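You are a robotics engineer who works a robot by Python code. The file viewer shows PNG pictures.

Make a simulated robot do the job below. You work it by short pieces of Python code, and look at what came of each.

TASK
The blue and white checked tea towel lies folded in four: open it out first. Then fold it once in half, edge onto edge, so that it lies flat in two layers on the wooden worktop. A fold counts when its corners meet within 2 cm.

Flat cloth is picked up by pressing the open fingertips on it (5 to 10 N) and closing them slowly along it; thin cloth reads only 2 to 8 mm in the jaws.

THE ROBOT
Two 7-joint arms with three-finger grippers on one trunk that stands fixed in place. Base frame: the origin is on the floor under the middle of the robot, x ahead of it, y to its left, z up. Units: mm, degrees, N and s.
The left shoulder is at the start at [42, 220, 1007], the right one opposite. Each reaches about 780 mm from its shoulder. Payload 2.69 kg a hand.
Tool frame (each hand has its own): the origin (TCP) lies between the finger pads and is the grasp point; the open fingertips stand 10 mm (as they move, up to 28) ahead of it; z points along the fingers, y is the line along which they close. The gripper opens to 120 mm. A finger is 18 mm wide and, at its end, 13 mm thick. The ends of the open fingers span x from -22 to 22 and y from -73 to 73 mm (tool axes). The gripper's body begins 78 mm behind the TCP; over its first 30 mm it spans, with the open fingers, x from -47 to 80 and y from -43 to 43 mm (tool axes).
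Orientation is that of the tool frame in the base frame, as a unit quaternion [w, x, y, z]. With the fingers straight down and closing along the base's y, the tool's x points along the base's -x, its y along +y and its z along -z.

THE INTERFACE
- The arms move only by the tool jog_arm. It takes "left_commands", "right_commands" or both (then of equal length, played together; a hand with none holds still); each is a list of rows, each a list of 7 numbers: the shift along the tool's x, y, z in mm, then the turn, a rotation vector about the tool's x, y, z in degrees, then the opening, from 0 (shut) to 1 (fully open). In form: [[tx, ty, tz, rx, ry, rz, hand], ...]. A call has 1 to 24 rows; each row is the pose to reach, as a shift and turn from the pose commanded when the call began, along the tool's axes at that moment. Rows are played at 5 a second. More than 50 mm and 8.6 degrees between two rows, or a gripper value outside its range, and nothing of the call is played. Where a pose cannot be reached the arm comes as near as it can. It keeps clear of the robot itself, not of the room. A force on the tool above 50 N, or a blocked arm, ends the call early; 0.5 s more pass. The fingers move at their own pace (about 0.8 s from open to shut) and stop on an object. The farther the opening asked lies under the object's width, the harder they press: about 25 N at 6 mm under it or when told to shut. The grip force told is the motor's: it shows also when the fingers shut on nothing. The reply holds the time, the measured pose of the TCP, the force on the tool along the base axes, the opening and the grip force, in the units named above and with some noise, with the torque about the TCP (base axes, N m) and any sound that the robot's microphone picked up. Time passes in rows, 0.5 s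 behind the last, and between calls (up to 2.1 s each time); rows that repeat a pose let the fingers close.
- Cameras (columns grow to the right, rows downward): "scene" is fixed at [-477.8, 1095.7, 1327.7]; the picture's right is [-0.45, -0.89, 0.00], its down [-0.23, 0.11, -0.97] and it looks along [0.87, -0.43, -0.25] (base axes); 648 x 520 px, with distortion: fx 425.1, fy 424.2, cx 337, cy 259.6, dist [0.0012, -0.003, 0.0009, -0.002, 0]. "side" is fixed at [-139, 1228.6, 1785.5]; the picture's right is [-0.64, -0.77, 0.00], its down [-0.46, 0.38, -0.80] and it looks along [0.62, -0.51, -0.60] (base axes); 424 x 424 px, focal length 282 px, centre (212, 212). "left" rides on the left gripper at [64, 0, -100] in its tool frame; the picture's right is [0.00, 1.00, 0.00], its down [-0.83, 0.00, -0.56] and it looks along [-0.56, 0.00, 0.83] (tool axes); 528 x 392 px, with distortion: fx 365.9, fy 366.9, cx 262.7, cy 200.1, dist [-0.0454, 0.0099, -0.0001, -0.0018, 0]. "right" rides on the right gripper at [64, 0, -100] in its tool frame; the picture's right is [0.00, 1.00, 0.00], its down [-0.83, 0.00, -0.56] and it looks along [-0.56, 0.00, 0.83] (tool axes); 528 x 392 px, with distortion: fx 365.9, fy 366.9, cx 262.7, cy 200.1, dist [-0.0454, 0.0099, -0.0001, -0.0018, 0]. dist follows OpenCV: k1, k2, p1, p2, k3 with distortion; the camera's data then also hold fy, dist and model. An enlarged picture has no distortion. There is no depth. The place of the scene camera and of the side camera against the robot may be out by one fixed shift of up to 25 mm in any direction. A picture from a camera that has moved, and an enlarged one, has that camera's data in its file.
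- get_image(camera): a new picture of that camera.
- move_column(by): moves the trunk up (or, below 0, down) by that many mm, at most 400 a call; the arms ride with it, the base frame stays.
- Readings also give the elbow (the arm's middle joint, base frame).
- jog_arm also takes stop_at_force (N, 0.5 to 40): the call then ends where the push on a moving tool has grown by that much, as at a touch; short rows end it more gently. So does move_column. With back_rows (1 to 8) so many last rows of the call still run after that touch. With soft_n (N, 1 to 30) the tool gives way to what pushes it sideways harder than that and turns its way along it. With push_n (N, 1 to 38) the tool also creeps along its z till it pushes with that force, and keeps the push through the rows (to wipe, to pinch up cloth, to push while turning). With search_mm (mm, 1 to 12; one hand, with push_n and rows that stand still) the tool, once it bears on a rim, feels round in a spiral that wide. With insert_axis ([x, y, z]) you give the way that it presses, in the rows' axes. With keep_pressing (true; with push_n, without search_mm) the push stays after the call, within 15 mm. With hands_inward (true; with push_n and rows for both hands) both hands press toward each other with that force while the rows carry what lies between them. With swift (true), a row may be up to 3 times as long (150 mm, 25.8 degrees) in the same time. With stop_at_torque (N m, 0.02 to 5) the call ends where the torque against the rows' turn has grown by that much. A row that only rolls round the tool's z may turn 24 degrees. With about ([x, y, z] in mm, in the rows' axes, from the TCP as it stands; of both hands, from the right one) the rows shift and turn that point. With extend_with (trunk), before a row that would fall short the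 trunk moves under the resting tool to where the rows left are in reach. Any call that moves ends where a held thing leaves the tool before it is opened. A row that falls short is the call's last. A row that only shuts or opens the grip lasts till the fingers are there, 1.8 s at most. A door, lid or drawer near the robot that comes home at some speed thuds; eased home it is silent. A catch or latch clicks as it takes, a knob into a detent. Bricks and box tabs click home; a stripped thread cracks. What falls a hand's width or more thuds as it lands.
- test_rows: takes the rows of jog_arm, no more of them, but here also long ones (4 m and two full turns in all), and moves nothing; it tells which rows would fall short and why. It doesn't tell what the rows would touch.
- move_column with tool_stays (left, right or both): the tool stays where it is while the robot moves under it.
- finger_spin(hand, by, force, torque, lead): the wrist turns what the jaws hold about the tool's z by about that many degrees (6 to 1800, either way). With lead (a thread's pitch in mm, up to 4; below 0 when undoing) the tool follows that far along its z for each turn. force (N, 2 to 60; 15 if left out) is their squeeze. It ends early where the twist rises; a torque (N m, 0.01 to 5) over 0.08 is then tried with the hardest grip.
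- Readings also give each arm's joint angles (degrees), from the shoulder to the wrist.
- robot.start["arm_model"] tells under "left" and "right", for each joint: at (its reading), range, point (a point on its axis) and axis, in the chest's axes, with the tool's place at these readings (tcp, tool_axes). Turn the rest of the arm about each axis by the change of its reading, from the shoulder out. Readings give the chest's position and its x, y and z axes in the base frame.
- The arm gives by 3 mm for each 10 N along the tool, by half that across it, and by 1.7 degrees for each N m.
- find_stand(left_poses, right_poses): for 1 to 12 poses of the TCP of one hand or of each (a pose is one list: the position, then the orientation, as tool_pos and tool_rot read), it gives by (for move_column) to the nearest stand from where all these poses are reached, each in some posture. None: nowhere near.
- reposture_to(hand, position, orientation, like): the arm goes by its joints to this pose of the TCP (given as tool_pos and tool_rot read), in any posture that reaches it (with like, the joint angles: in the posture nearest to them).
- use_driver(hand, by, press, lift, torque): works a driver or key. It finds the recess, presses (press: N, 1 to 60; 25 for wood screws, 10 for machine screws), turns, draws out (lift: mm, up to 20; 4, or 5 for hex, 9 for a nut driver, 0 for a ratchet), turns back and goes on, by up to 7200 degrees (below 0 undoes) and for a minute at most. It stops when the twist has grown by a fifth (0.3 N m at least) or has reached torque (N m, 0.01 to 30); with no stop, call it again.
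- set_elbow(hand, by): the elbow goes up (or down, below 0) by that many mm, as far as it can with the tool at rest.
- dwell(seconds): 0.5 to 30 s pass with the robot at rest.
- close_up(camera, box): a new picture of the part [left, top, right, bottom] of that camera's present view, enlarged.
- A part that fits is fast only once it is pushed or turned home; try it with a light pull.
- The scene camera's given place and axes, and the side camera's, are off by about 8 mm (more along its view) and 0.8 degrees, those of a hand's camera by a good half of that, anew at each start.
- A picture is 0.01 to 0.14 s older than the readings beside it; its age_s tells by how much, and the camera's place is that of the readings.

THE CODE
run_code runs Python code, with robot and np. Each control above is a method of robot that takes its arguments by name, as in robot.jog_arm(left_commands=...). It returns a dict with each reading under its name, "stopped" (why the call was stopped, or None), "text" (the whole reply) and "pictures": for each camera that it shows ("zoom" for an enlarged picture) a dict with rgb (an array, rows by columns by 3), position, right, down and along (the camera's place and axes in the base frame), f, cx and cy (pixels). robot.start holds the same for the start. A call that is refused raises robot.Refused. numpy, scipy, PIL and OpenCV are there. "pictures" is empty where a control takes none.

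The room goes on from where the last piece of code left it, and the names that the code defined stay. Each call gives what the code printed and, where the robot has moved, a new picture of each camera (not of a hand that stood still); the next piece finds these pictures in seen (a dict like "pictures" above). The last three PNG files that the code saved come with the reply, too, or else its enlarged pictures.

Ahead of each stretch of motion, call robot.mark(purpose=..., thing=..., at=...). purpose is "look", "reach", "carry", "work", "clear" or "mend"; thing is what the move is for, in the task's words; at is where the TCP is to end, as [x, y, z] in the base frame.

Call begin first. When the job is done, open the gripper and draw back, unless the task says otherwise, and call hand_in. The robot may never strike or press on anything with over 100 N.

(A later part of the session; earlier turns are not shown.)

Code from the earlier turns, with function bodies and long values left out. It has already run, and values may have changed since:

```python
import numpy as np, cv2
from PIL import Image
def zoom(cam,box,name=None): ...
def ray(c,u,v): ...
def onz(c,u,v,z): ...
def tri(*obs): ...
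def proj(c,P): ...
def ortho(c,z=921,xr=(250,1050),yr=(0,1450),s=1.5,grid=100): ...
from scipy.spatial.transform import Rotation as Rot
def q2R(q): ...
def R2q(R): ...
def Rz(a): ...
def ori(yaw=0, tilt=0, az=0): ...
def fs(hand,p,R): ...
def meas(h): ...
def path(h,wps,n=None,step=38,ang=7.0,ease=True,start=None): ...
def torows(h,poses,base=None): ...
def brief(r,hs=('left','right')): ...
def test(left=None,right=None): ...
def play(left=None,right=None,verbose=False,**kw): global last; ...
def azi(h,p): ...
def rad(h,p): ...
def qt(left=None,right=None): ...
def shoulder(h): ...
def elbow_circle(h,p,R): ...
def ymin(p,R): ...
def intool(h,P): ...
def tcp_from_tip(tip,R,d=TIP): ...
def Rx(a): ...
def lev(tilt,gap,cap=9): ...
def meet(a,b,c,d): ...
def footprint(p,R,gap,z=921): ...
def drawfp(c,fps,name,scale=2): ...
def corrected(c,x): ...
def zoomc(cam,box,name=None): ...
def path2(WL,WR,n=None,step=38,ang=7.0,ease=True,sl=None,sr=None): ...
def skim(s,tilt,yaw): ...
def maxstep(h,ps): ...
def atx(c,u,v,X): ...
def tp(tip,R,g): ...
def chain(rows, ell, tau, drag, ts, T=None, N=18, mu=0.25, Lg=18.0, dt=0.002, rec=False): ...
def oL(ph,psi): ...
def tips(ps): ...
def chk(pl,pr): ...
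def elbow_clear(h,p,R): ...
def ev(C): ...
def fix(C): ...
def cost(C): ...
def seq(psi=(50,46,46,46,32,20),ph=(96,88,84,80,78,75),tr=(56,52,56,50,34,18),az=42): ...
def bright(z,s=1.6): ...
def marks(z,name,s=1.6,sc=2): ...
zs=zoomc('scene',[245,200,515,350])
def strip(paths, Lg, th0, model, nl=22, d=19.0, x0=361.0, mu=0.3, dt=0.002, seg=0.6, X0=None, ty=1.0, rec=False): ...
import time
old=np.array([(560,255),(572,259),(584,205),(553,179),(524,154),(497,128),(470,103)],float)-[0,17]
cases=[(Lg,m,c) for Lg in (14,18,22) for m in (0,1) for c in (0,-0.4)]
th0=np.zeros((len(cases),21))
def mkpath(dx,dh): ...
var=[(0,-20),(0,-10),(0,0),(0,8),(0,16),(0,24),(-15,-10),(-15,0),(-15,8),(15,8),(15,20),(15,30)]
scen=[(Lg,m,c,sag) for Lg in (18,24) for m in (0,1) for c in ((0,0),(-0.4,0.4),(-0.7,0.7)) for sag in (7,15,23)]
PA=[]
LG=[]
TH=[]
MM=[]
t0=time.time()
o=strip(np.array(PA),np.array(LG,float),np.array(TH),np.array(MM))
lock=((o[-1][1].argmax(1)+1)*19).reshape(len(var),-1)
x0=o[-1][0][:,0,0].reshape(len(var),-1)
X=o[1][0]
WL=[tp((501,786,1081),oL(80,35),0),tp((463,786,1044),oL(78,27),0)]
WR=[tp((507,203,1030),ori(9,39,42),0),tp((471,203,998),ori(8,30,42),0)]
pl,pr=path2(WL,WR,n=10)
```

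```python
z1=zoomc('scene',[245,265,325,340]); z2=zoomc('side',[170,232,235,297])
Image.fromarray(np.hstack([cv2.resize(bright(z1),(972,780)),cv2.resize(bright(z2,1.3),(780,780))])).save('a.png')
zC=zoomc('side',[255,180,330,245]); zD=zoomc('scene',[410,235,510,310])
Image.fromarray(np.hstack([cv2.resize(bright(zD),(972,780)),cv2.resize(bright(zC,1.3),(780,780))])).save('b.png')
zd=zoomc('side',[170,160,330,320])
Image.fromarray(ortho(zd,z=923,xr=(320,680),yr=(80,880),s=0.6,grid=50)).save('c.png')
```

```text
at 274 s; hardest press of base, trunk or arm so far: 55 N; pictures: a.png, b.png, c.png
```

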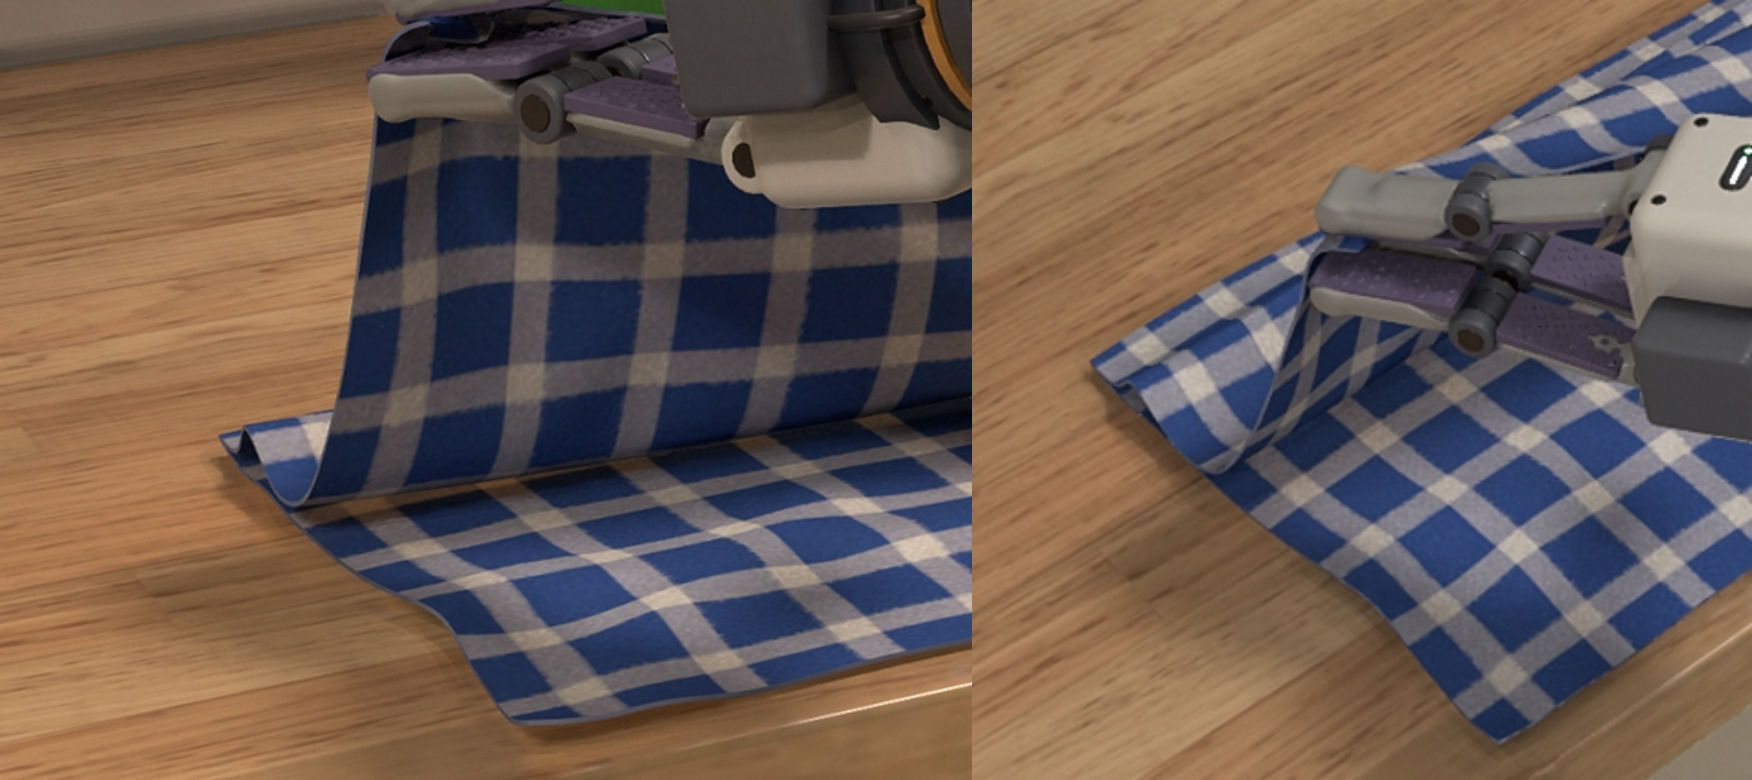

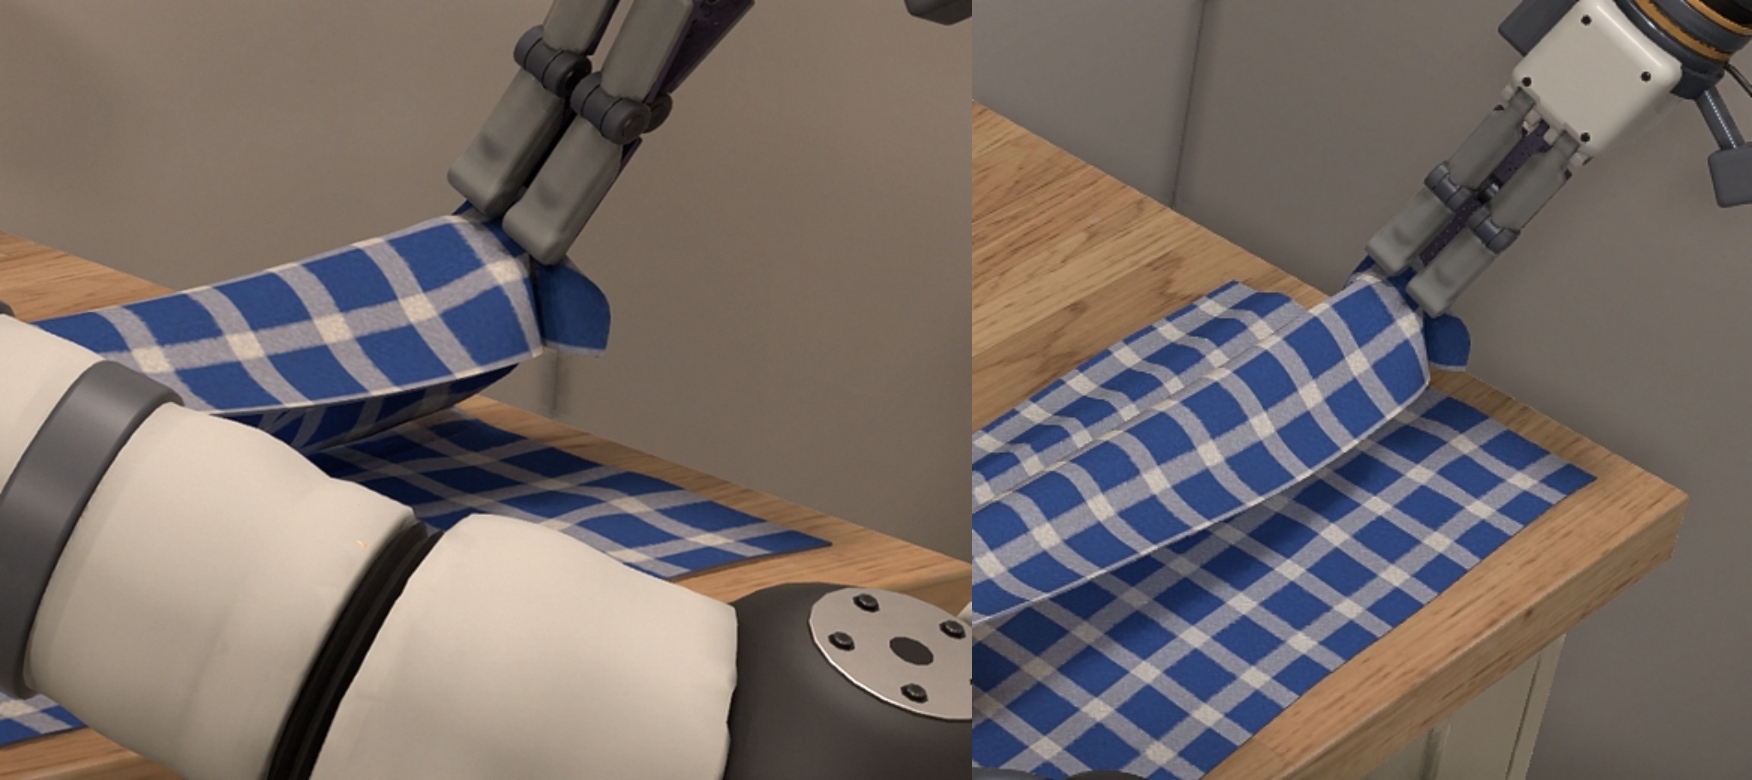

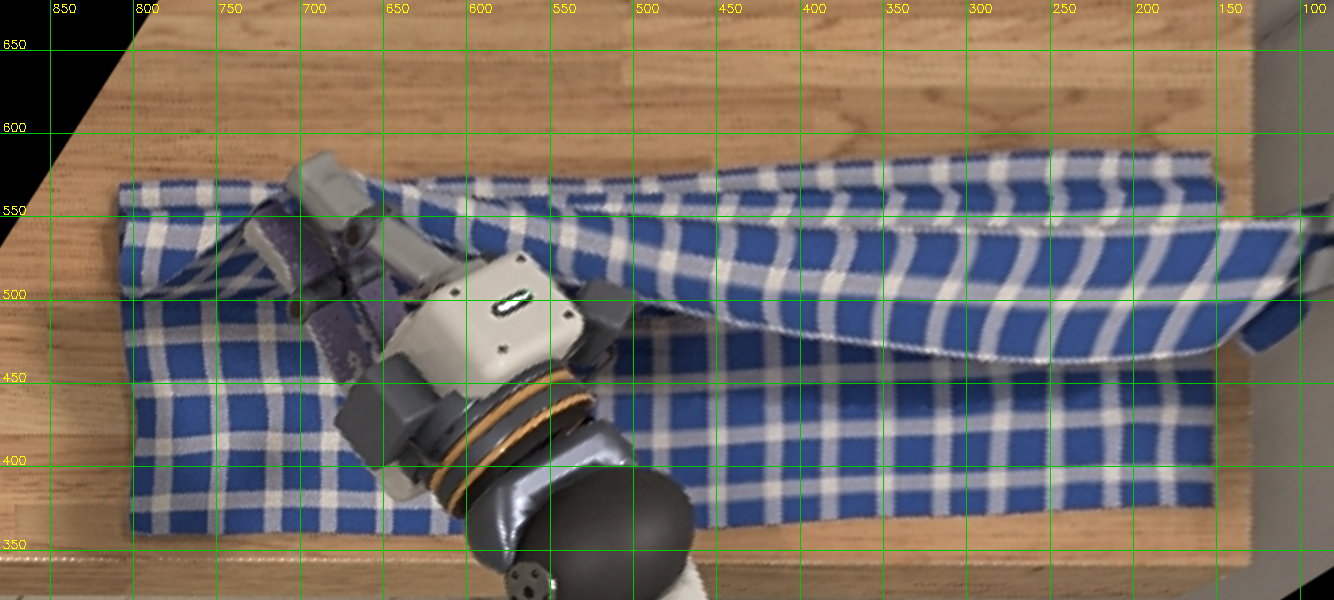

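```python
def q_of(R):
    q=Rot.from_matrix(R).as_quat(); return [q[3],q[0],q[1],q[2]]
for tip in ((364,165,913),(364,180,913),(372,172,913)):
    for t,az,yaw in ((0,0,0),(3,25,5),(5,25,7),(8,25,7),(10,25,10),(12,25,12)):
        p,R,g=tp(tip,ori(yaw,t,az),0.35)
        s=qt(None,[tp((430,195,960),ori(8,22,40),0),(p,R,g)])
        print(tip,t,az,round(ymin(p,R)),s[:230])
p,R,g=tp((364,170,913),ori(5,2,25),0)
print(robot.find_stand(right_poses=[list(map(float,list(p)+q_of(R)))]))
```

```text
(364, 165, 913) 0 0 -88 right hand would fall short: row 2 (row 2: the arm would meet the robot's body; short by 9.0 mm and 3.0 degrees; the last pose is in reach with the trunk moved by -50.0 mm; with extend_with the robot looks for a place from which t
(364, 165, 913) 3 25 -99 every row is in reach
(364, 165, 913) 5 25 -105 every row is in reach
(364, 165, 913) 8 25 -114 every row is in reach
(364, 165, 913) 10 25 -120 every row is in reach
(364, 165, 913) 12 25 -125 every row is in reach
(364, 180, 913) 0 0 -69 right hand would fall short: row 2 (row 2: the arm would meet the robot's body; short by 47.0 mm and 15.0 degrees; no clear posture reaches the last pose from here; it does with the tool turned by [15.0, 0.0, 0.0] degrees about th
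(364, 180, 913) 3 25 -81 right hand would fall short: row 2 (row 2: the arm would meet the robot's body; short by 17.0 mm and 4.0 degrees; the last pose is in reach with the trunk moved by 50.0 mm; with extend_with the robot looks for a place from which t
(364, 180, 913) 5 25 -88 every row is in reach
(364, 180, 913) 8 25 -98 every row is in reach
(364, 180, 913) 10 25 -103 every row is in reach
(364, 180, 913) 12 25 -109 every row is in reach
(372, 172, 913) 0 0 -75 right hand would fall short: row 2 (row 2: the arm would meet the robot's body; short by 23.0 mm and 8.0 degrees; no clear posture reaches the last pose from here; it does with the tool turned by [15.0, 0.0, 0.0] degrees about the
(372, 172, 913) 3 25 -88 right hand would fall short: row 2 (row 2: the arm would meet the robot's body; short by 20.0 mm and 6.0 degrees; the last pose is in reach with the trunk moved by -50.0 mm; with extend_with the robot looks for a place from which 
(372, 172, 913) 5 25 -95 every row is in reach
(372, 172, 913) 8 25 -105 every row is in reach
(372, 172, 913) 10 25 -111 every row is in reach
(372, 172, 913) 12 25 -116 every row is in reach
{'stopped': None, 'text': 'by: None', 'by': None, 'pictures': {}}
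at 274 s; hardest press of base, trunk or arm so far: 55 N; pictures: scene, side
```

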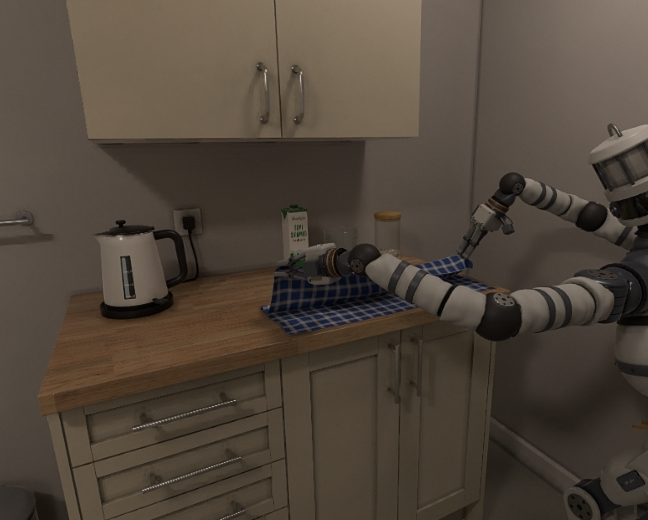

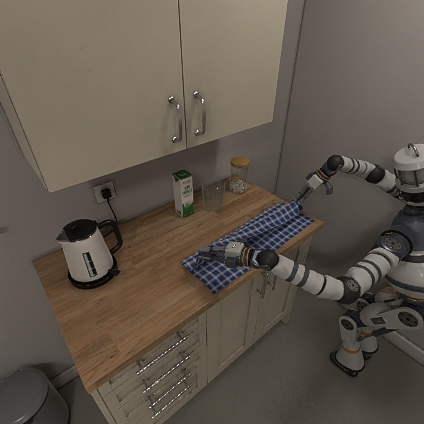

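```python
z1=zoomc('scene',[255,292,290,320]); z2=zoomc('side',[177,250,205,278])
Image.fromarray(np.hstack([cv2.resize(bright(z1),(972,780)),cv2.resize(bright(z2,1.3),(780,780))])).save('a.png')
z3=zoom('right',[100,70,260,190],'b.png'); z4=zoomc('side',[235,192,295,237],'c.png')
```

```text
at 274 s; hardest press of base, trunk or arm so far: 55 N; pictures: a.png, b.png, c.png
```

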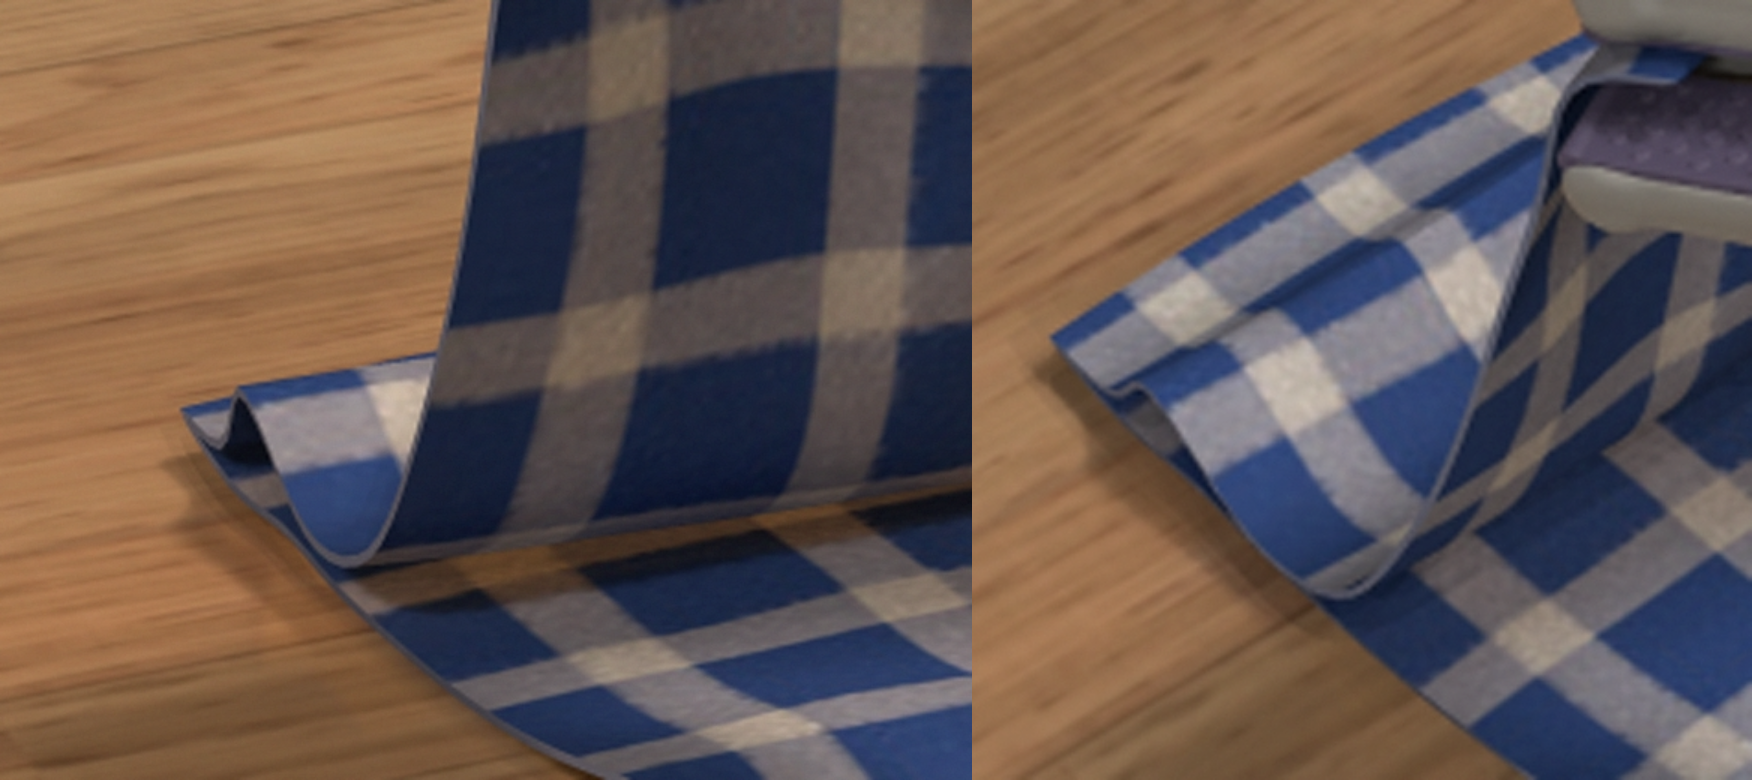

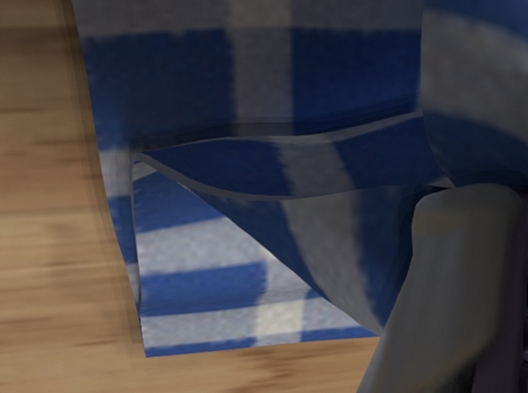

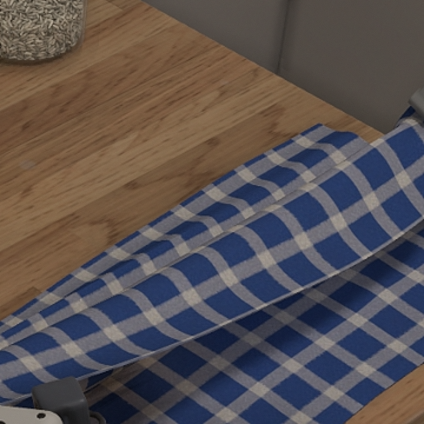

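```python
def strip2(paths,Lg,th0,amp,model,ty,nl=22,d=19.,x0=361.,mu=0.3,dt=0.002,seg=0.5,state=None):
    P,K,_=paths.shape; N=nl+1; g=9810.; th0=th0.copy()
    if state is None:
        X=np.zeros((P,N,2)); s=np.arange(N)*d
        for p in range(P):
            hx,hz=paths[p,0]; L=s[-1]
            a=np.linspace(0,L,800); i=np.argmin(np.abs(a+np.hypot(hx-x0-a,hz)-L)); a=a[i]
            f=np.clip((s-a)/(L-a),0,1); X[p,:,0]=np.where(s<a,x0+s,x0+a+(hx-x0-a)*f); X[p,:,1]=hz*f
    else: X=state[0].copy(); th0=state[2].copy()
    V=np.zeros_like(X); wi=np.ones(N); wi[-1]=0; k=(g*Lg**3/d**2)[:,None]*amp; out=[]; ns=int(seg/dt); m=model[:,None]; ty=ty[:,None]
    for kk in range(K):
        A0=X[:,-1].copy(); A1=paths[:,kk]
        for s_ in range(ns):
            h=A0+(A1-A0)*min((s_+1)/(0.8*ns),1)
            E=np.diff(X,axis=1); th=np.arctan2(E[:,:-1,0]*E[:,1:,1]-E[:,:-1,1]*E[:,1:,0],(E[:,:-1]*E[:,1:]).sum(-1)); th=np.where(th<-2.75,th+2*np.pi,th); e=th-th0
            ec=np.clip(e,-ty,ty); th0=np.where(m==1,th-ec,th0)
            tau=k*np.where(m==1,ec,np.where(m==0,np.sin(e),ec))+k*3*np.maximum(th-3.0,0)
            T=np.zeros((P,nl)); T[:,:-1]+=tau; T[:,1:]-=tau
            n_=np.stack([-E[...,1],E[...,0]],-1)/d**2; F=T[...,None]*n_
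            A=np.zeros_like(X); A[:,1:]+=F; A[:,:-1]-=F; A[...,1]-=g; A-=12*V
            Y=X+(V+A*dt)*dt; Y[:,-1]=h
            for it in range(8):
                for o in (0,1):
                    a=Y[:,o:-1:2]; b=Y[:,o+1::2]; dd=b-a; l=np.linalg.norm(dd,axis=2,keepdims=True); c=dd*(1-d/l)
                    wa=wi[o:-1:2][None,:,None]; wb=wi[o+1::2][None,:,None]
                    a+=c*wa/(wa+wb); b-=c*wb/(wa+wb)
            pen=np.maximum(-Y[...,1],0); Y[...,1]+=pen; dx=Y[...,0]-X[...,0]; mm=np.where(np.c_[np.zeros((P,2)),np.cumsum(th,1)]>2.0,1.0,mu); Y[...,0]-=np.sign(dx)*np.minimum(np.abs(dx),mm*pen)
            V=(Y-X)/dt; X=Y
        out.append((X.copy(),np.degrees(th),th0.copy()))
    return out
hist=np.array([(560,255),(572,259),(584,205),(524,154),(470,103),(524,158),(553,201),(564,224),(564,224),(506,170),(467,133),(467,133)],float)-[0,17]
fam=[]
for Lg in (16,20,24,28):
    for c in (-0.8,-1.2,-1.6,-2.2): fam.append((Lg,0,c,1.,9))
    for c in (-0.6,-0.9,-1.2): fam.append((Lg,0,c,1/np.cos(c),9))
    for y in (0.5,0.8,1.1,1.5): fam.append((Lg,1,-y,1.,y))
    for c in (-0.8,-1.4): fam.append((Lg,0,c,2.,9))
def famarr(fam):
    th0=np.zeros((len(fam),21)); amp=np.ones((len(fam),21)); th0[:,11]=[f[2] for f in fam]; amp[:,11]=[f[3] for f in fam]
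    return np.array([f[0] for f in fam],float),th0,amp,np.array([f[1] for f in fam]),np.array([f[4] for f in fam],float)
t0=time.time(); oh=strip2(np.repeat(hist[None],len(fam),0),*famarr(fam))
S=np.arange(23)*19
for i,f in enumerate(fam):
    X=oh[8][0][i]; pr_=[(int(np.interp(m,S,X[:,0])),int(np.interp(m,S,X[:,1]))) for m in (223,257,291)]
    print(i,np.round(f,1),'1st',oh[4][1][i,9:14].round(),"A'",pr_,oh[8][1][i,9:14].round(),'2nd',oh[-1][1][i,9:14].round())
print(time.time()-t0)
```

```text
1 [16.   0.  -1.2  1.   9. ] 1st [  0. 180. 180.   0. 173.] A' [(563, 12), (565, 45), (565, 79)] [  0. 115. -37.  11.   2.] 2nd [  0. 180. 180. 180. -12.]
2 [16.   0.  -1.6  1.   9. ] 1st [  0. 180. 180.   0. 173.] A' [(563, 12), (566, 45), (565, 79)] [  0. 114. -38.  13.   2.] 2nd [  0. 180. 180. 180. -12.]
3 [16.   0.  -2.2  1.   9. ] 1st [  0. 180. 180.   0. 173.] A' [(563, 12), (566, 45), (565, 79)] [  0. 114. -38.  14.   2.] 2nd [  0. 180. 180. 180. -12.]
4 [16.   0.  -0.6  1.2  9. ] 1st [  0.   0.   0. 180.  -4.] A' [(571, 12), (575, 46), (571, 80)] [ 0. 68. 12. 16.  1.] 2nd [  0.   0. 180.   0.  -8.]
5 [16.   0.  -0.9  1.6  9. ] 1st [  0. 180.   0. 180.  43.] A' [(563, 12), (565, 45), (565, 79)] [  0. 115. -36.  10.   2.] 2nd [  0. 180.   0.   0.   0.]
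6 [16.   0.  -1.2  2.8  9. ] 1st [ 25. 180. -25. 180.  42.] A' [(562, 13), (565, 45), (565, 79)] [  2. 116. -45.  16.   2.] 2nd [ 17. 180. -25. 180. 174.]
7 [16.   1.  -0.5  1.   0.5] 1st [  0. 180. 180.  17. 165.] A' [(562, 13), (564, 45), (562, 79)] [  4. 117. -48.  20.   0.] 2nd [  0. 180. 180. 178.  -7.]
8 [16.   1.  -0.8  1.   0.8] 1st [  0. 180. 180.  15. 164.] A' [(560, 14), (564, 45), (563, 79)] [ 12. 119. -64.  19.   9.] 2nd [  0. 180. 180. 173.   1.]
9 [16.   1.  -1.1  1.   1.1] 1st [  0. 180. 180.   9. 165.] A' [(561, 13), (565, 46), (564, 79)] [  7. 118. -52.   9.  16.] 2nd [  0. 180. 180. 166.  12.]
10 [16.   1.  -1.5  1.   1.5] 1st [  1. 178. 179.  14. 163.] A' [(564, 13), (567, 46), (565, 79)] [  0. 112. -33.  -1.  21.] 2nd [  0. 180. 180. 159.  24.]
11 [16.   0.  -0.8  2.   9. ] 1st [  0. 180.   0. 180.  43.] A' [(563, 12), (564, 45), (564, 79)] [  0. 115. -36.   9.   2.] 2nd [  0. 180.   0.   0.   0.]
12 [16.   0.  -1.4  2.   9. ] 1st [  0. 180. 180.   0. 173.] A' [(562, 13), (565, 45), (565, 79)] [  2. 115. -45.  16.   2.] 2nd [ 12. 180. -12. 180. 167.]
13 [20.   0.  -0.8  1.   9. ] 1st [  0.  24. -49. 201.   2.] A' [(573, 13), (578, 46), (573, 80)] [ 0. 73.  4. 19.  3.] 2nd [  0.   0. 180.   0. -11.]
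14 [20.   0.  -1.2  1.   9. ] 1st [   3.   39.  -88. -134.    0.] A' [(565, 13), (571, 46), (569, 79)] [  0. 105. -36.  20.   6.] 2nd [  0. 180. 180. 179. -12.]
15 [20.   0.  -1.6  1.   9. ] 1st [  0. 180. 180.   0. 172.] A' [(563, 13), (568, 45), (567, 79)] [  2. 111. -43.  18.   4.] 2nd [  0. 180. 180. 180. -12.]
16 [20.   0.  -2.2  1.   9. ] 1st [  0. 180. 180.   0. 172.] A' [(559, 14), (565, 45), (566, 79)] [ 12. 117. -64.  21.   5.] 2nd [  0. 180. 180. 180. -12.]
17 [20.   0.  -0.6  1.2  9. ] 1st [  0.  16. -33. 194.  -1.] A' [(572, 13), (577, 46), (573, 80)] [ 0. 72.  5. 19.  3.] 2nd [  0.   0. 180.   0. -10.]
18 [20.   0.  -0.9  1.6  9. ] 1st [   0.   34.  -69. -146.    0.] A' [(567, 13), (574, 46), (571, 80)] [  0.  97. -30.  23.   6.] 2nd [  0.   0. 180.   0. -11.]
19 [20.   0.  -1.2  2.8  9. ] 1st [ 35. 180. -39. 180.  32.] A' [(562, 13), (567, 45), (567, 79)] [  6. 115. -52.  19.   5.] 2nd [ 37. 180. -41.   8.  -4.]
20 [20.   1.  -0.5  1.   0.5] 1st [  5. 176. 175.  30. 159.] A' [(541, 25), (552, 46), (555, 80)] [ 26. 138. 199.  37.   9.] 2nd [  2. 180. 178. 170.   6.]
21 [20.   1.  -0.8  1.   0.8] 1st [ 23. 162. 158.  18. 171.] A' [(540, 25), (551, 46), (555, 80)] [ 39. 142. 194.  18.  21.] 2nd [  8. 180. 172. 155.  28.]
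22 [20.   1.  -1.1  1.   1.1] 1st [  0.  25. -51. 192.  14.] A' [(568, 21), (579, 47), (570, 80)] [ 23.  65. -48.  78. -17.] 2nd [  0. 180. -58. 114. -55.]
23 [20.   1.  -1.5  1.   1.5] 1st [  0.  29. -58. 192.  19.] A' [(567, 22), (579, 47), (572, 80)] [ 26.  64. -56.  78. -11.] 2nd [  0. 180. -59. 105. -38.]
24 [20.   0.  -0.8  2.   9. ] 1st [   0.   27.  -54. -155.   -1.] A' [(568, 13), (575, 46), (572, 80)] [  0.  94. -28.  24.   6.] 2nd [  0. 180. -19.  38. -19.]
25 [20.   0.  -1.4  2.   9. ] 1st [  0. 180. 183.  -5. 175.] A' [(561, 14), (566, 45), (566, 79)] [  7. 115. -56.  20.   5.] 2nd [ 27. 180. -43. 180. 179.]
26 [24.   0.  -0.8  1.   9. ] 1st [  0.  18. -36. 191.   3.] A' [(574, 14), (582, 46), (577, 80)] [ 5. 63.  2. 23.  7.] 2nd [  0.   0. 180.   0. -12.]
27 [24.   0.  -1.2  1.   9. ] 1st [  20.   12.  -94. -118.    0.] A' [(571, 15), (580, 46), (577, 80)] [  4.  79. -21.  27.   9.] 2nd [  0.  -0. 180.   0. -12.]
28 [24.   0.  -1.6  1.   9. ] 1st [  17.   10. -108. -104.    0.] A' [(564, 15), (573, 46), (572, 80)] [  7. 105. -52.  25.   9.] 2nd [ 25. 180. -29.   9.  -5.]
29 [24.   0.  -2.2  1.   9. ] 1st [  0. 180. 180.   0. 171.] A' [(557, 17), (567, 46), (568, 79)] [ 21. 112. -79.  26.  10.] 2nd [  0. 180. 180. 178.  -9.]
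30 [24.   0.  -0.6  1.2  9. ] 1st [  0.  10. -20. 186.   0.] A' [(573, 14), (581, 46), (577, 80)] [ 5. 62.  3. 23.  7.] 2nd [  0.   0. 180.   0. -11.]
31 [24.   0.  -0.9  1.6  9. ] 1st [  0.  23. -45. 195.   6.] A' [(570, 15), (580, 46), (577, 80)] [  4.  81. -24.  28.   9.] 2nd [  0.  70. -66. 174.  -7.]
32 [24.   0.  -1.2  2.8  9. ] 1st [  20.    8.  -81. -127.    0.] A' [(563, 15), (572, 46), (571, 80)] [  8. 106. -55.  25.   9.] 2nd [ 29. 180. -50. 180. 180.]
33 [24.   1.  -0.5  1.   0.5] 1st [ 11. 166. 169.  20. 166.] A' [(540, 25), (551, 46), (554, 80)] [ 30. 157. 184.  16.  18.] 2nd [  8. 179. 172. 157.  23.]
34 [24.   1.  -0.8  1.   0.8] 1st [  0.  23. -45. 183.  21.] A' [(568, 23), (581, 47), (571, 80)] [ 31.  52. -51.  84. -10.] 2nd [  0. 126. -55. 143.  -6.]
35 [24.   1.  -1.1  1.   1.1] 1st [  0.  19. -38. 181.  17.] A' [(568, 24), (581, 47), (572, 80)] [ 35.  46. -52.  88. -14.] 2nd [  0.  74. -72. 169.   2.]
36 [24.   1.  -1.5  1.   1.5] 1st [  0.  24. -49. 180.  23.] A' [(567, 25), (582, 47), (574, 80)] [ 38.  44. -60.  87.  -8.] 2nd [  0.  71. -91. 174.  12.]
37 [24.   0.  -0.8  2.   9. ] 1st [  0.  21. -41. 193.   5.] A' [(570, 15), (580, 46), (576, 80)] [  4.  81. -24.  28.   9.] 2nd [  0.  64. -49. 164.  -7.]
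38 [24.   0.  -1.4  2.   9. ] 1st [  19.    8.  -94. -116.    0.] A' [(562, 15), (570, 46), (570, 80)] [ 11. 110. -61.  24.   9.] 2nd [ 41. 181. -49.  13.  -7.]
39 [28.   0.  -0.8  1.   9. ] 1st [  0.  14. -29. 185.   6.] A' [(572, 16), (584, 47), (581, 81)] [13. 50. -3. 28. 11.] 2nd [  0.   0. 180.   0. -11.]
40 [28.   0.  -1.2  1.   9. ] 1st [  14.    2. -100. -105.    0.] A' [(572, 18), (586, 47), (583, 81)] [ 15.  60. -24.  33.  15.] 2nd [  1.  30. -65. 186.   4.]
41 [28.   0.  -1.6  1.   9. ] 1st [   9.    4. -112.  -93.    0.] A' [(568, 20), (584, 47), (583, 81)] [ 20.  71. -49.  37.  18.] 2nd [  5.  35. -89. 194.  10.]
42 [28.   0.  -2.2  1.   9. ] 1st [   6.   10. -110.  -97.   -1.] A' [(581, 18), (573, 46), (569, 79)] [ 13.  -6. 101. -18.  -7.] 2nd [  1.  -1. 181.  -2. -14.]
43 [28.   0.  -0.6  1.2  9. ] 1st [  0.   9. -19. 182.   3.] A' [(571, 16), (584, 47), (580, 81)] [13. 48. -1. 27. 11.] 2nd [  0.  24.  18. 122.   8.]
44 [28.   0.  -0.9  1.6  9. ] 1st [  14.    2.  -76. -126.    0.] A' [(571, 18), (585, 47), (583, 81)] [ 15.  60. -25.  33.  15.] 2nd [  0.  23. -47. 180.   0.]
45 [28.   0.  -1.2  2.8  9. ] 1st [   8.  -10.  -82. -111.    0.] A' [(566, 20), (582, 47), (582, 81)] [ 20.  75. -55.  37.  18.] 2nd [  2.  31. -67. 186.   5.]
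46 [28.   1.  -0.5  1.   0.5] 1st [  0.  17. -33. 176.  24.] A' [(571, 21), (585, 48), (574, 80)] [ 27.  44. -33.  67.   6.] 2nd [  0.  58.  -5. 122.  18.]
47 [28.   1.  -0.8  1.   0.8] 1st [  0.  15. -31. 177.  17.] A' [(568, 26), (582, 47), (572, 80)] [ 39.  33. -50.  94. -12.] 2nd [  0.  58. -38. 153.   2.]
48 [28.   1.  -1.1  1.   1.1] 1st [  0.  16. -31. 178.  16.] A' [(567, 28), (583, 47), (574, 80)] [ 33.  27. -53.  99. -11.] 2nd [  0.  51. -47. 158.   4.]
49 [28.   1.  -1.5  1.   1.5] 1st [  0.  25. -50. 181.  26.] A' [(567, 28), (584, 47), (576, 80)] [ 35.  36. -63.  92.  -4.] 2nd [  0.  58. -63. 156.  13.]
50 [28.   0.  -0.8  2.   9. ] 1st [  16.    4.  -64. -136.   -0.] A' [(571, 18), (585, 47), (583, 81)] [ 15.  60. -25.  33.  15.] 2nd [  0.  51. -39. 156.  -1.]
51 [28.   0.  -1.4  2.   9. ] 1st [  14.   -8.  -94. -102.    0.] A' [(565, 20), (582, 47), (581, 81)] [ 22.  79. -61.  37.  18.] 2nd [  4.  33. -79. 191.   8.]
8.897140502929688
at 274 s; hardest press of base, trunk or arm so far: 55 N; pictures: none, as the robot has not moved
```

```python
idx=[22,23,34,46]; f2=[fam[i] for i in idx]; Lg,th0,amp,mo,ty=famarr(f2)
st=(oh[-1][0][idx],None,oh[-1][2][idx]); print('rest angles',np.degrees(st[2][:,8:16]).round())
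var=[(dx,dh) for dx in (-15,0,15) for dh in (-25,-18,-12,-6,0,8)]
PA=np.array([np.array([(520,165),(560,215),(564+dx,224+dh*.5),(535+dx,199+dh),(506+dx,173+dh),(470+dx,135+dh),(440,105)],float)-[0,17] for dx,dh in var for i in idx])
rep=lambda a: np.tile(a,(len(var),)+(1,)*(a.ndim-1))
o=strip2(PA,rep(Lg),rep(th0),rep(amp),rep(mo),rep(ty),state=(rep(st[0]),None,rep(st[2])))
th=o[-1][1].reshape(len(var),len(idx),-1)
for v,t in zip(var,th): print('same face',v,[t[j,10:13].round().astype(int).tolist() for j in range(len(idx))])
# other face inside: rest angles flipped
r0=np.zeros((len(idx),21)); r0[:,10]=-ty; r0[:,11]=ty; r0[:,12]=-ty
var=[(0,dh) for dh in (-35,-25,-18,-10,0,10,20,30)]
PA=np.array([np.array([(560,290),(572,259+dh*.5),(564-dh*.5,224+dh),(506-dh*.5,173+dh),(467,133+dh*.5),(425,85),(392,40)],float)-[0,17] for dx,dh in var for i in idx])
o=strip2(PA,rep(Lg),rep(r0),rep(amp),rep(mo),rep(ty))
th=o[-1][1].reshape(len(var),len(idx),-1); X=o[-1][0].reshape(len(var),len(idx),23,2)
for v,t,x in zip(var,th,X): print('other face',v,[t[j,9:14].round().astype(int).tolist() for j in range(len(idx))],x[:,:18,1].max(1).round(),x[:,0,0].round())
```

```text
rest angles [[  0.  19. 117. -55. 133.  -4.   0.   0.]
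 [  0.   0.  94. -86. 110.   0.   0.   0.]
 [  5.  32.  80. -46. 129.  14.   0.   0.]
 [ 23.  29.  39. -29.  98.  31.   0.   0.]]
same face (-15, -25) [[180, -61, 122], [180, -53, 94], [173, -45, 101], [154, -41, 108]]
same face (-15, -18) [[180, -50, 101], [158, 133, 188], [173, -45, 97], [147, -29, 102]]
same face (-15, -12) [[180, -44, 88], [180, -48, 88], [173, -44, 92], [152, -36, 101]]
same face (-15, -6) [[180, -45, 90], [180, -43, 79], [173, -44, 90], [156, -38, 97]]
same face (-15, 0) [[180, -42, 83], [180, -38, 72], [172, -42, 82], [163, -39, 88]]
same face (-15, 8) [[180, -33, 66], [180, -37, 71], [169, -41, 71], [171, -40, 72]]
same face (0, -25) [[95, 169, -84], [99, 155, -72], [177, -64, 120], [24, -44, 176]]
same face (0, -18) [[179, -69, 144], [180, -91, 135], [173, -46, 102], [20, -40, 176]]
same face (0, -12) [[180, -49, 98], [180, -93, 134], [173, -45, 99], [116, -28, 123]]
same face (0, -6) [[180, -49, 98], [166, 148, 185], [173, -44, 96], [117, -23, 115]]
same face (0, 0) [[180, -48, 96], [180, -58, 100], [173, -43, 91], [120, -20, 108]]
same face (0, 8) [[180, -41, 82], [180, -40, 76], [172, -41, 77], [71, 107, 41]]
same face (15, -25) [[102, 157, -80], [107, 144, -71], [139, -36, 150], [65, -35, 157]]
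same face (15, -18) [[103, 158, -82], [180, -85, 125], [170, -46, 120], [67, -27, 151]]
same face (15, -12) [[99, 160, -79], [180, -84, 123], [176, -63, 109], [81, -31, 147]]
same face (15, -6) [[175, -65, 142], [180, -81, 123], [175, -56, 103], [97, -28, 136]]
same face (15, 0) [[180, -78, 141], [180, -78, 126], [173, -43, 93], [105, -24, 126]]
same face (15, 8) [[180, -48, 95], [180, -57, 99], [173, -42, 81], [104, -16, 117]]
other face (0, -35) [[0, 0, 180, 0, 0], [180, -72, 144, 107, 177], [0, 0, 180, -17, 34], [3, 0, 179, -16, 34]] [ 1. 18.  6.  6.] [350. 360. 348. 348.]
other face (0, -25) [[0, 0, 180, 0, 0], [101, 141, 113, 170, 30], [0, 0, 180, -15, 30], [1, 0, 180, -16, 30]] [ 0. 19.  5.  5.] [350. 360. 348. 348.]
other face (0, -18) [[0, 0, 180, -4, 9], [24, -93, -124, -5, 9], [0, 0, 180, -4, 5], [2, 0, 180, -9, 18]] [ 1. 16.  1.  3.] [350. 360. 350. 349.]
other face (0, -10) [[0, 0, 180, -1, 2], [24, -93, -124, -4, 9], [0, 0, 180, 0, 0], [2, 0, 180, -10, 19]] [ 0. 16.  0.  3.] [350. 360. 350. 349.]
other face (0, 0) [[0, 0, 180, -1, 2], [24, -94, -124, -4, 9], [0, 0, 180, -2, 3], [3, 0, 180, -1, 2]] [ 0. 16.  1.  1.] [350. 360. 350. 350.]
other face (0, 10) [[0, 0, 180, -1, 2], [24, -93, -124, -4, 9], [0, 0, 180, -2, 3], [4, 0, 180, -1, 2]] [ 0. 16.  1.  1.] [350. 360. 350. 350.]
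other face (0, 20) [[0, 3, 180, -4, 2], [24, -93, -124, -4, 9], [1, -2, 181, -2, 3], [5, 0, 180, -1, 2]] [ 1. 16.  1.  2.] [350. 360. 350. 350.]
other face (0, 30) [[44, -90, -134, -2, 3], [24, -93, -124, -4, 9], [4, -9, 184, -2, 4], [8, -5, 183, -1, 2]] [14. 16.  1.  2.] [358. 360. 350. 350.]
at 274 s; hardest press of base, trunk or arm so far: 55 N; pictures: none, as the robot has not moved
```

```python
var=[(0,0),(5,-10),(10,-20),(20,-10),(20,-25)]
PA=np.array([np.array([(520,165),(568,215),(586+dx,205+dh),(560+dx,178+dh),(528+dx,152+dh),(478+dx*.5,103+dh*.5),(438,62)],float)-[0,17] for dx,dh in var for i in idx])
o=strip2(PA,rep(Lg),rep(th0),rep(amp),rep(mo),rep(ty),state=(rep(st[0]),None,rep(st[2])))
th=o[-1][1].reshape(len(var),len(idx),-1); X=o[-1][0].reshape(len(var),len(idx),23,2)
for v,t,x in zip(var,th,X): print(v,[t[j,10:15].round().astype(int).tolist() for j in range(len(idx))],x[:,:,0].max(1).round(),x[:,0,0].round())
WL=[tp((516,786,1076),oL(80,35),0),tp((562,786,1122),oL(83,44),0),tp((585,786,1104),oL(82,47),0),tp((528,786,1054),oL(80,37),0),tp((476,786,1009),oL(78,27),0),tp((432,786,966),oL(77,20),0)]
WR=[tp((525,203,1026),ori(9,39,42),0),tp((574,203,1067),ori(10,49,42),0),tp((596,203,1049),ori(10,50,42),0),tp((536,203,1003),ori(9,39,42),0),tp((488,203,965),ori(8,28,42),0),tp((462,203,942),ori(8,22,40),0)]
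pl,pr=path2(WL,WR,n=22); chk(pl,pr); print([round(elbow_clear('left',p,R)) for p,R,g in pl])
```

```text
(0, 0) [[57, -113, -123, 0, 0], [63, -125, -117, 0, 0], [19, -38, 197, 4, -2], [12, -24, 177, 26, -8]] [591. 587. 596. 594.] [361. 361. 351. 348.]
(5, -10) [[59, -117, -121, 0, 0], [63, -126, -117, 0, 0], [180, 170, 180, -12, 6], [14, -27, 177, 28, -6]] [589. 587. 569. 594.] [361. 361. 361. 348.]
(10, -20) [[60, -120, -120, 0, 0], [94, -127, 183, 71, -24], [180, 171, 180, -10, 0], [15, -30, 171, 43, -15]] [589. 584. 569. 593.] [361. 361. 361. 347.]
(20, -10) [[61, -121, -119, 0, 0], [94, -127, 184, 69, -24], [53, -107, -126, 0, 0], [14, -28, 171, 42, -15]] [588. 584. 592. 593.] [361. 361. 360. 347.]
(20, -25) [[61, -122, -119, 0, 0], [90, -128, 185, 64, -7], [131, 135, 176, 158, 165], [14, -28, 172, 35, -5]] [588. 585. 552. 594.] [361. 361. 360. 348.]
n 22 every row is in reach | ymin -129 | span 584.0 586.0 | steps (np.float64(22.0), np.float64(2.7)) (np.float64(20.3), np.float64(2.9))
[122, 118, 116, 116, 118, 124, 133, 139, 150, 146, 129, 115, 106, 102, 102, 104, 107, 111, 115, 120, 124, 126]
at 274 s; hardest press of base, trunk or arm so far: 55 N; pictures: scene, side
```

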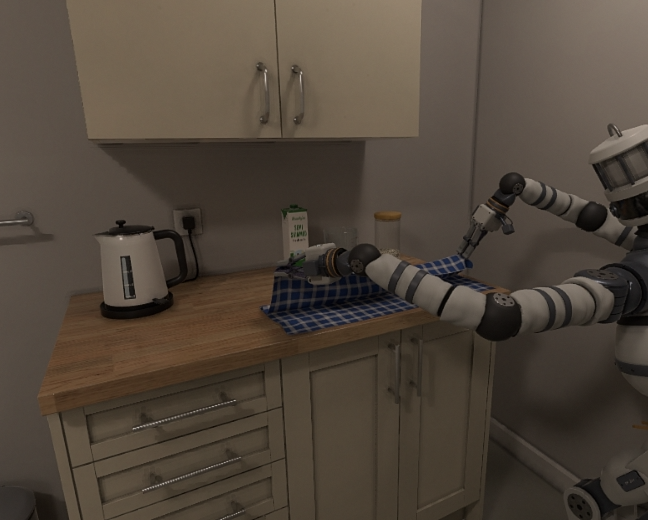

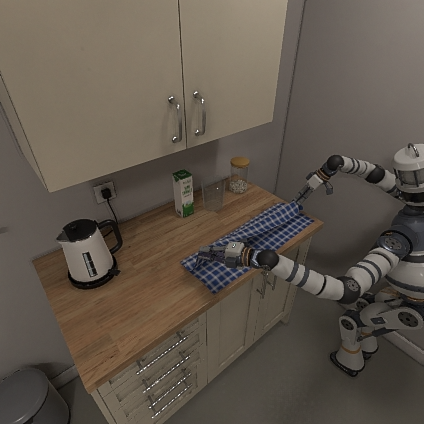

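```python
WL=[tp((405,786,1000),oL(78,21),0),tp((368,783,970),oL(78,18),0),tp((338,779,966),oL(78,16),0)]
WR=[tp((432,203,968),ori(8,23,40),0),tp((410,200,953),ori(7,19,38),0),tp((393,196,951),ori(7,16,36),0)]
pl,pr=path2(WL,WR,n=12); print([round(elbow_clear('left',p,R)) for p,R,g in pl])
if chk(pl,pr):
    robot.mark(purpose='mend',thing='tea towel: draw its hem to the worktop edge for a new grip',at=[float(v) for v in pl[-1][0]])
    r=play(pl,pr)
```

```text
[124, 124, 126, 128, 131, 134, 136, 139, 143, 149, 154, 156]
n 12 every row is in reach | ymin -121 | span 584.0 586.0 | steps (np.float64(15.7), np.float64(1.2)) (np.float64(9.9), np.float64(1.5))
t 276.4 stopped: None
  left [312.7, 770.0, 974.0] [-0.505, 0.622, -0.466, 0.376] F [-0.1, -0.9, -1.4] gap 6.7 grip 19.8 
    J [129.1, 115.6, 89.3, 69.2, -47.7, -38.3, 35.1] elb [-52.1, 493.5, 975.9]
  right [384.5, 190.0, 976.8] [0.117, -0.062, 0.988, 0.076] F [0.3, 0.3, 0.2] gap 2.2 grip 25.6 
    J [133.3, -19.0, 105.5, 61.8, -88.2, -95.3, 76.1] elb [288.1, -100.6, 1108.8]
at 276 s; hardest press of base, trunk or arm so far: 55 N; pictures: scene, right, left, side
```

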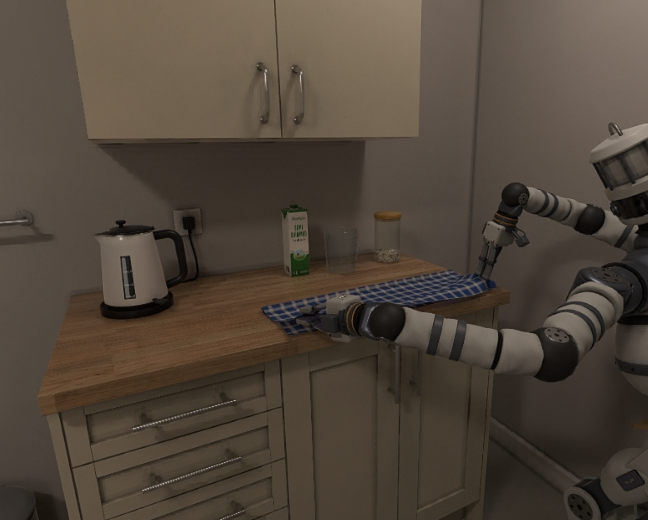

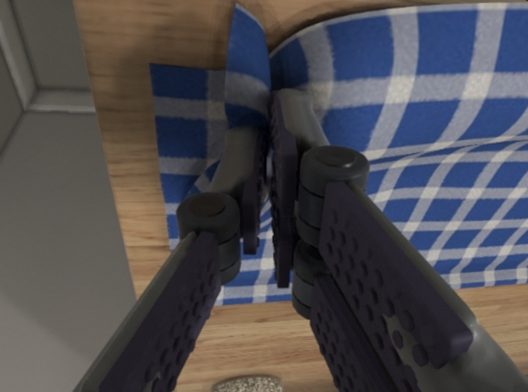

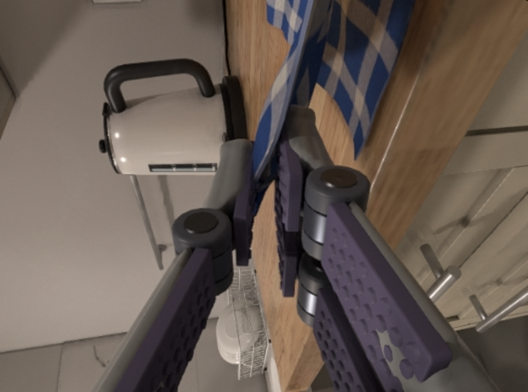

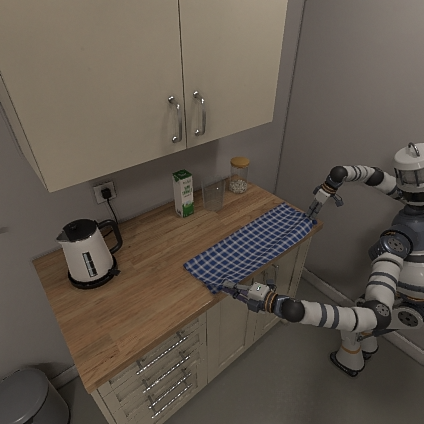

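```python
def views(L=True):
    global z1,z2,zC,zD,zd,zs
    z1=zoomc('scene',[255,285,365,375]); z2=zoomc('side',[175,240,255,320])
    Image.fromarray(np.hstack([cv2.resize(bright(z1),(972,780)),cv2.resize(bright(z2,1.3),(780,780))])).save('a.png')
    zC=zoomc('side',[260,180,335,255]); zD=zoomc('scene',[420,240,520,320])
    Image.fromarray(np.hstack([cv2.resize(bright(zD),(972,780)),cv2.resize(bright(zC,1.3),(780,780))])).save('b.png')
    zd=zoomc('side',[170,160,335,325])
    Image.fromarray(ortho(zd,z=922,xr=(270,680),yr=(80,880),s=0.6,grid=50)).save('c.png')
def PS(u,v): return (u/1.5,v/1.5)
def PD(u,v): return ((u-972)*424/780,v*424/780)
views()
```

```text
at 277 s; hardest press of base, trunk or arm so far: 55 N; pictures: a.png, b.png, c.png
```

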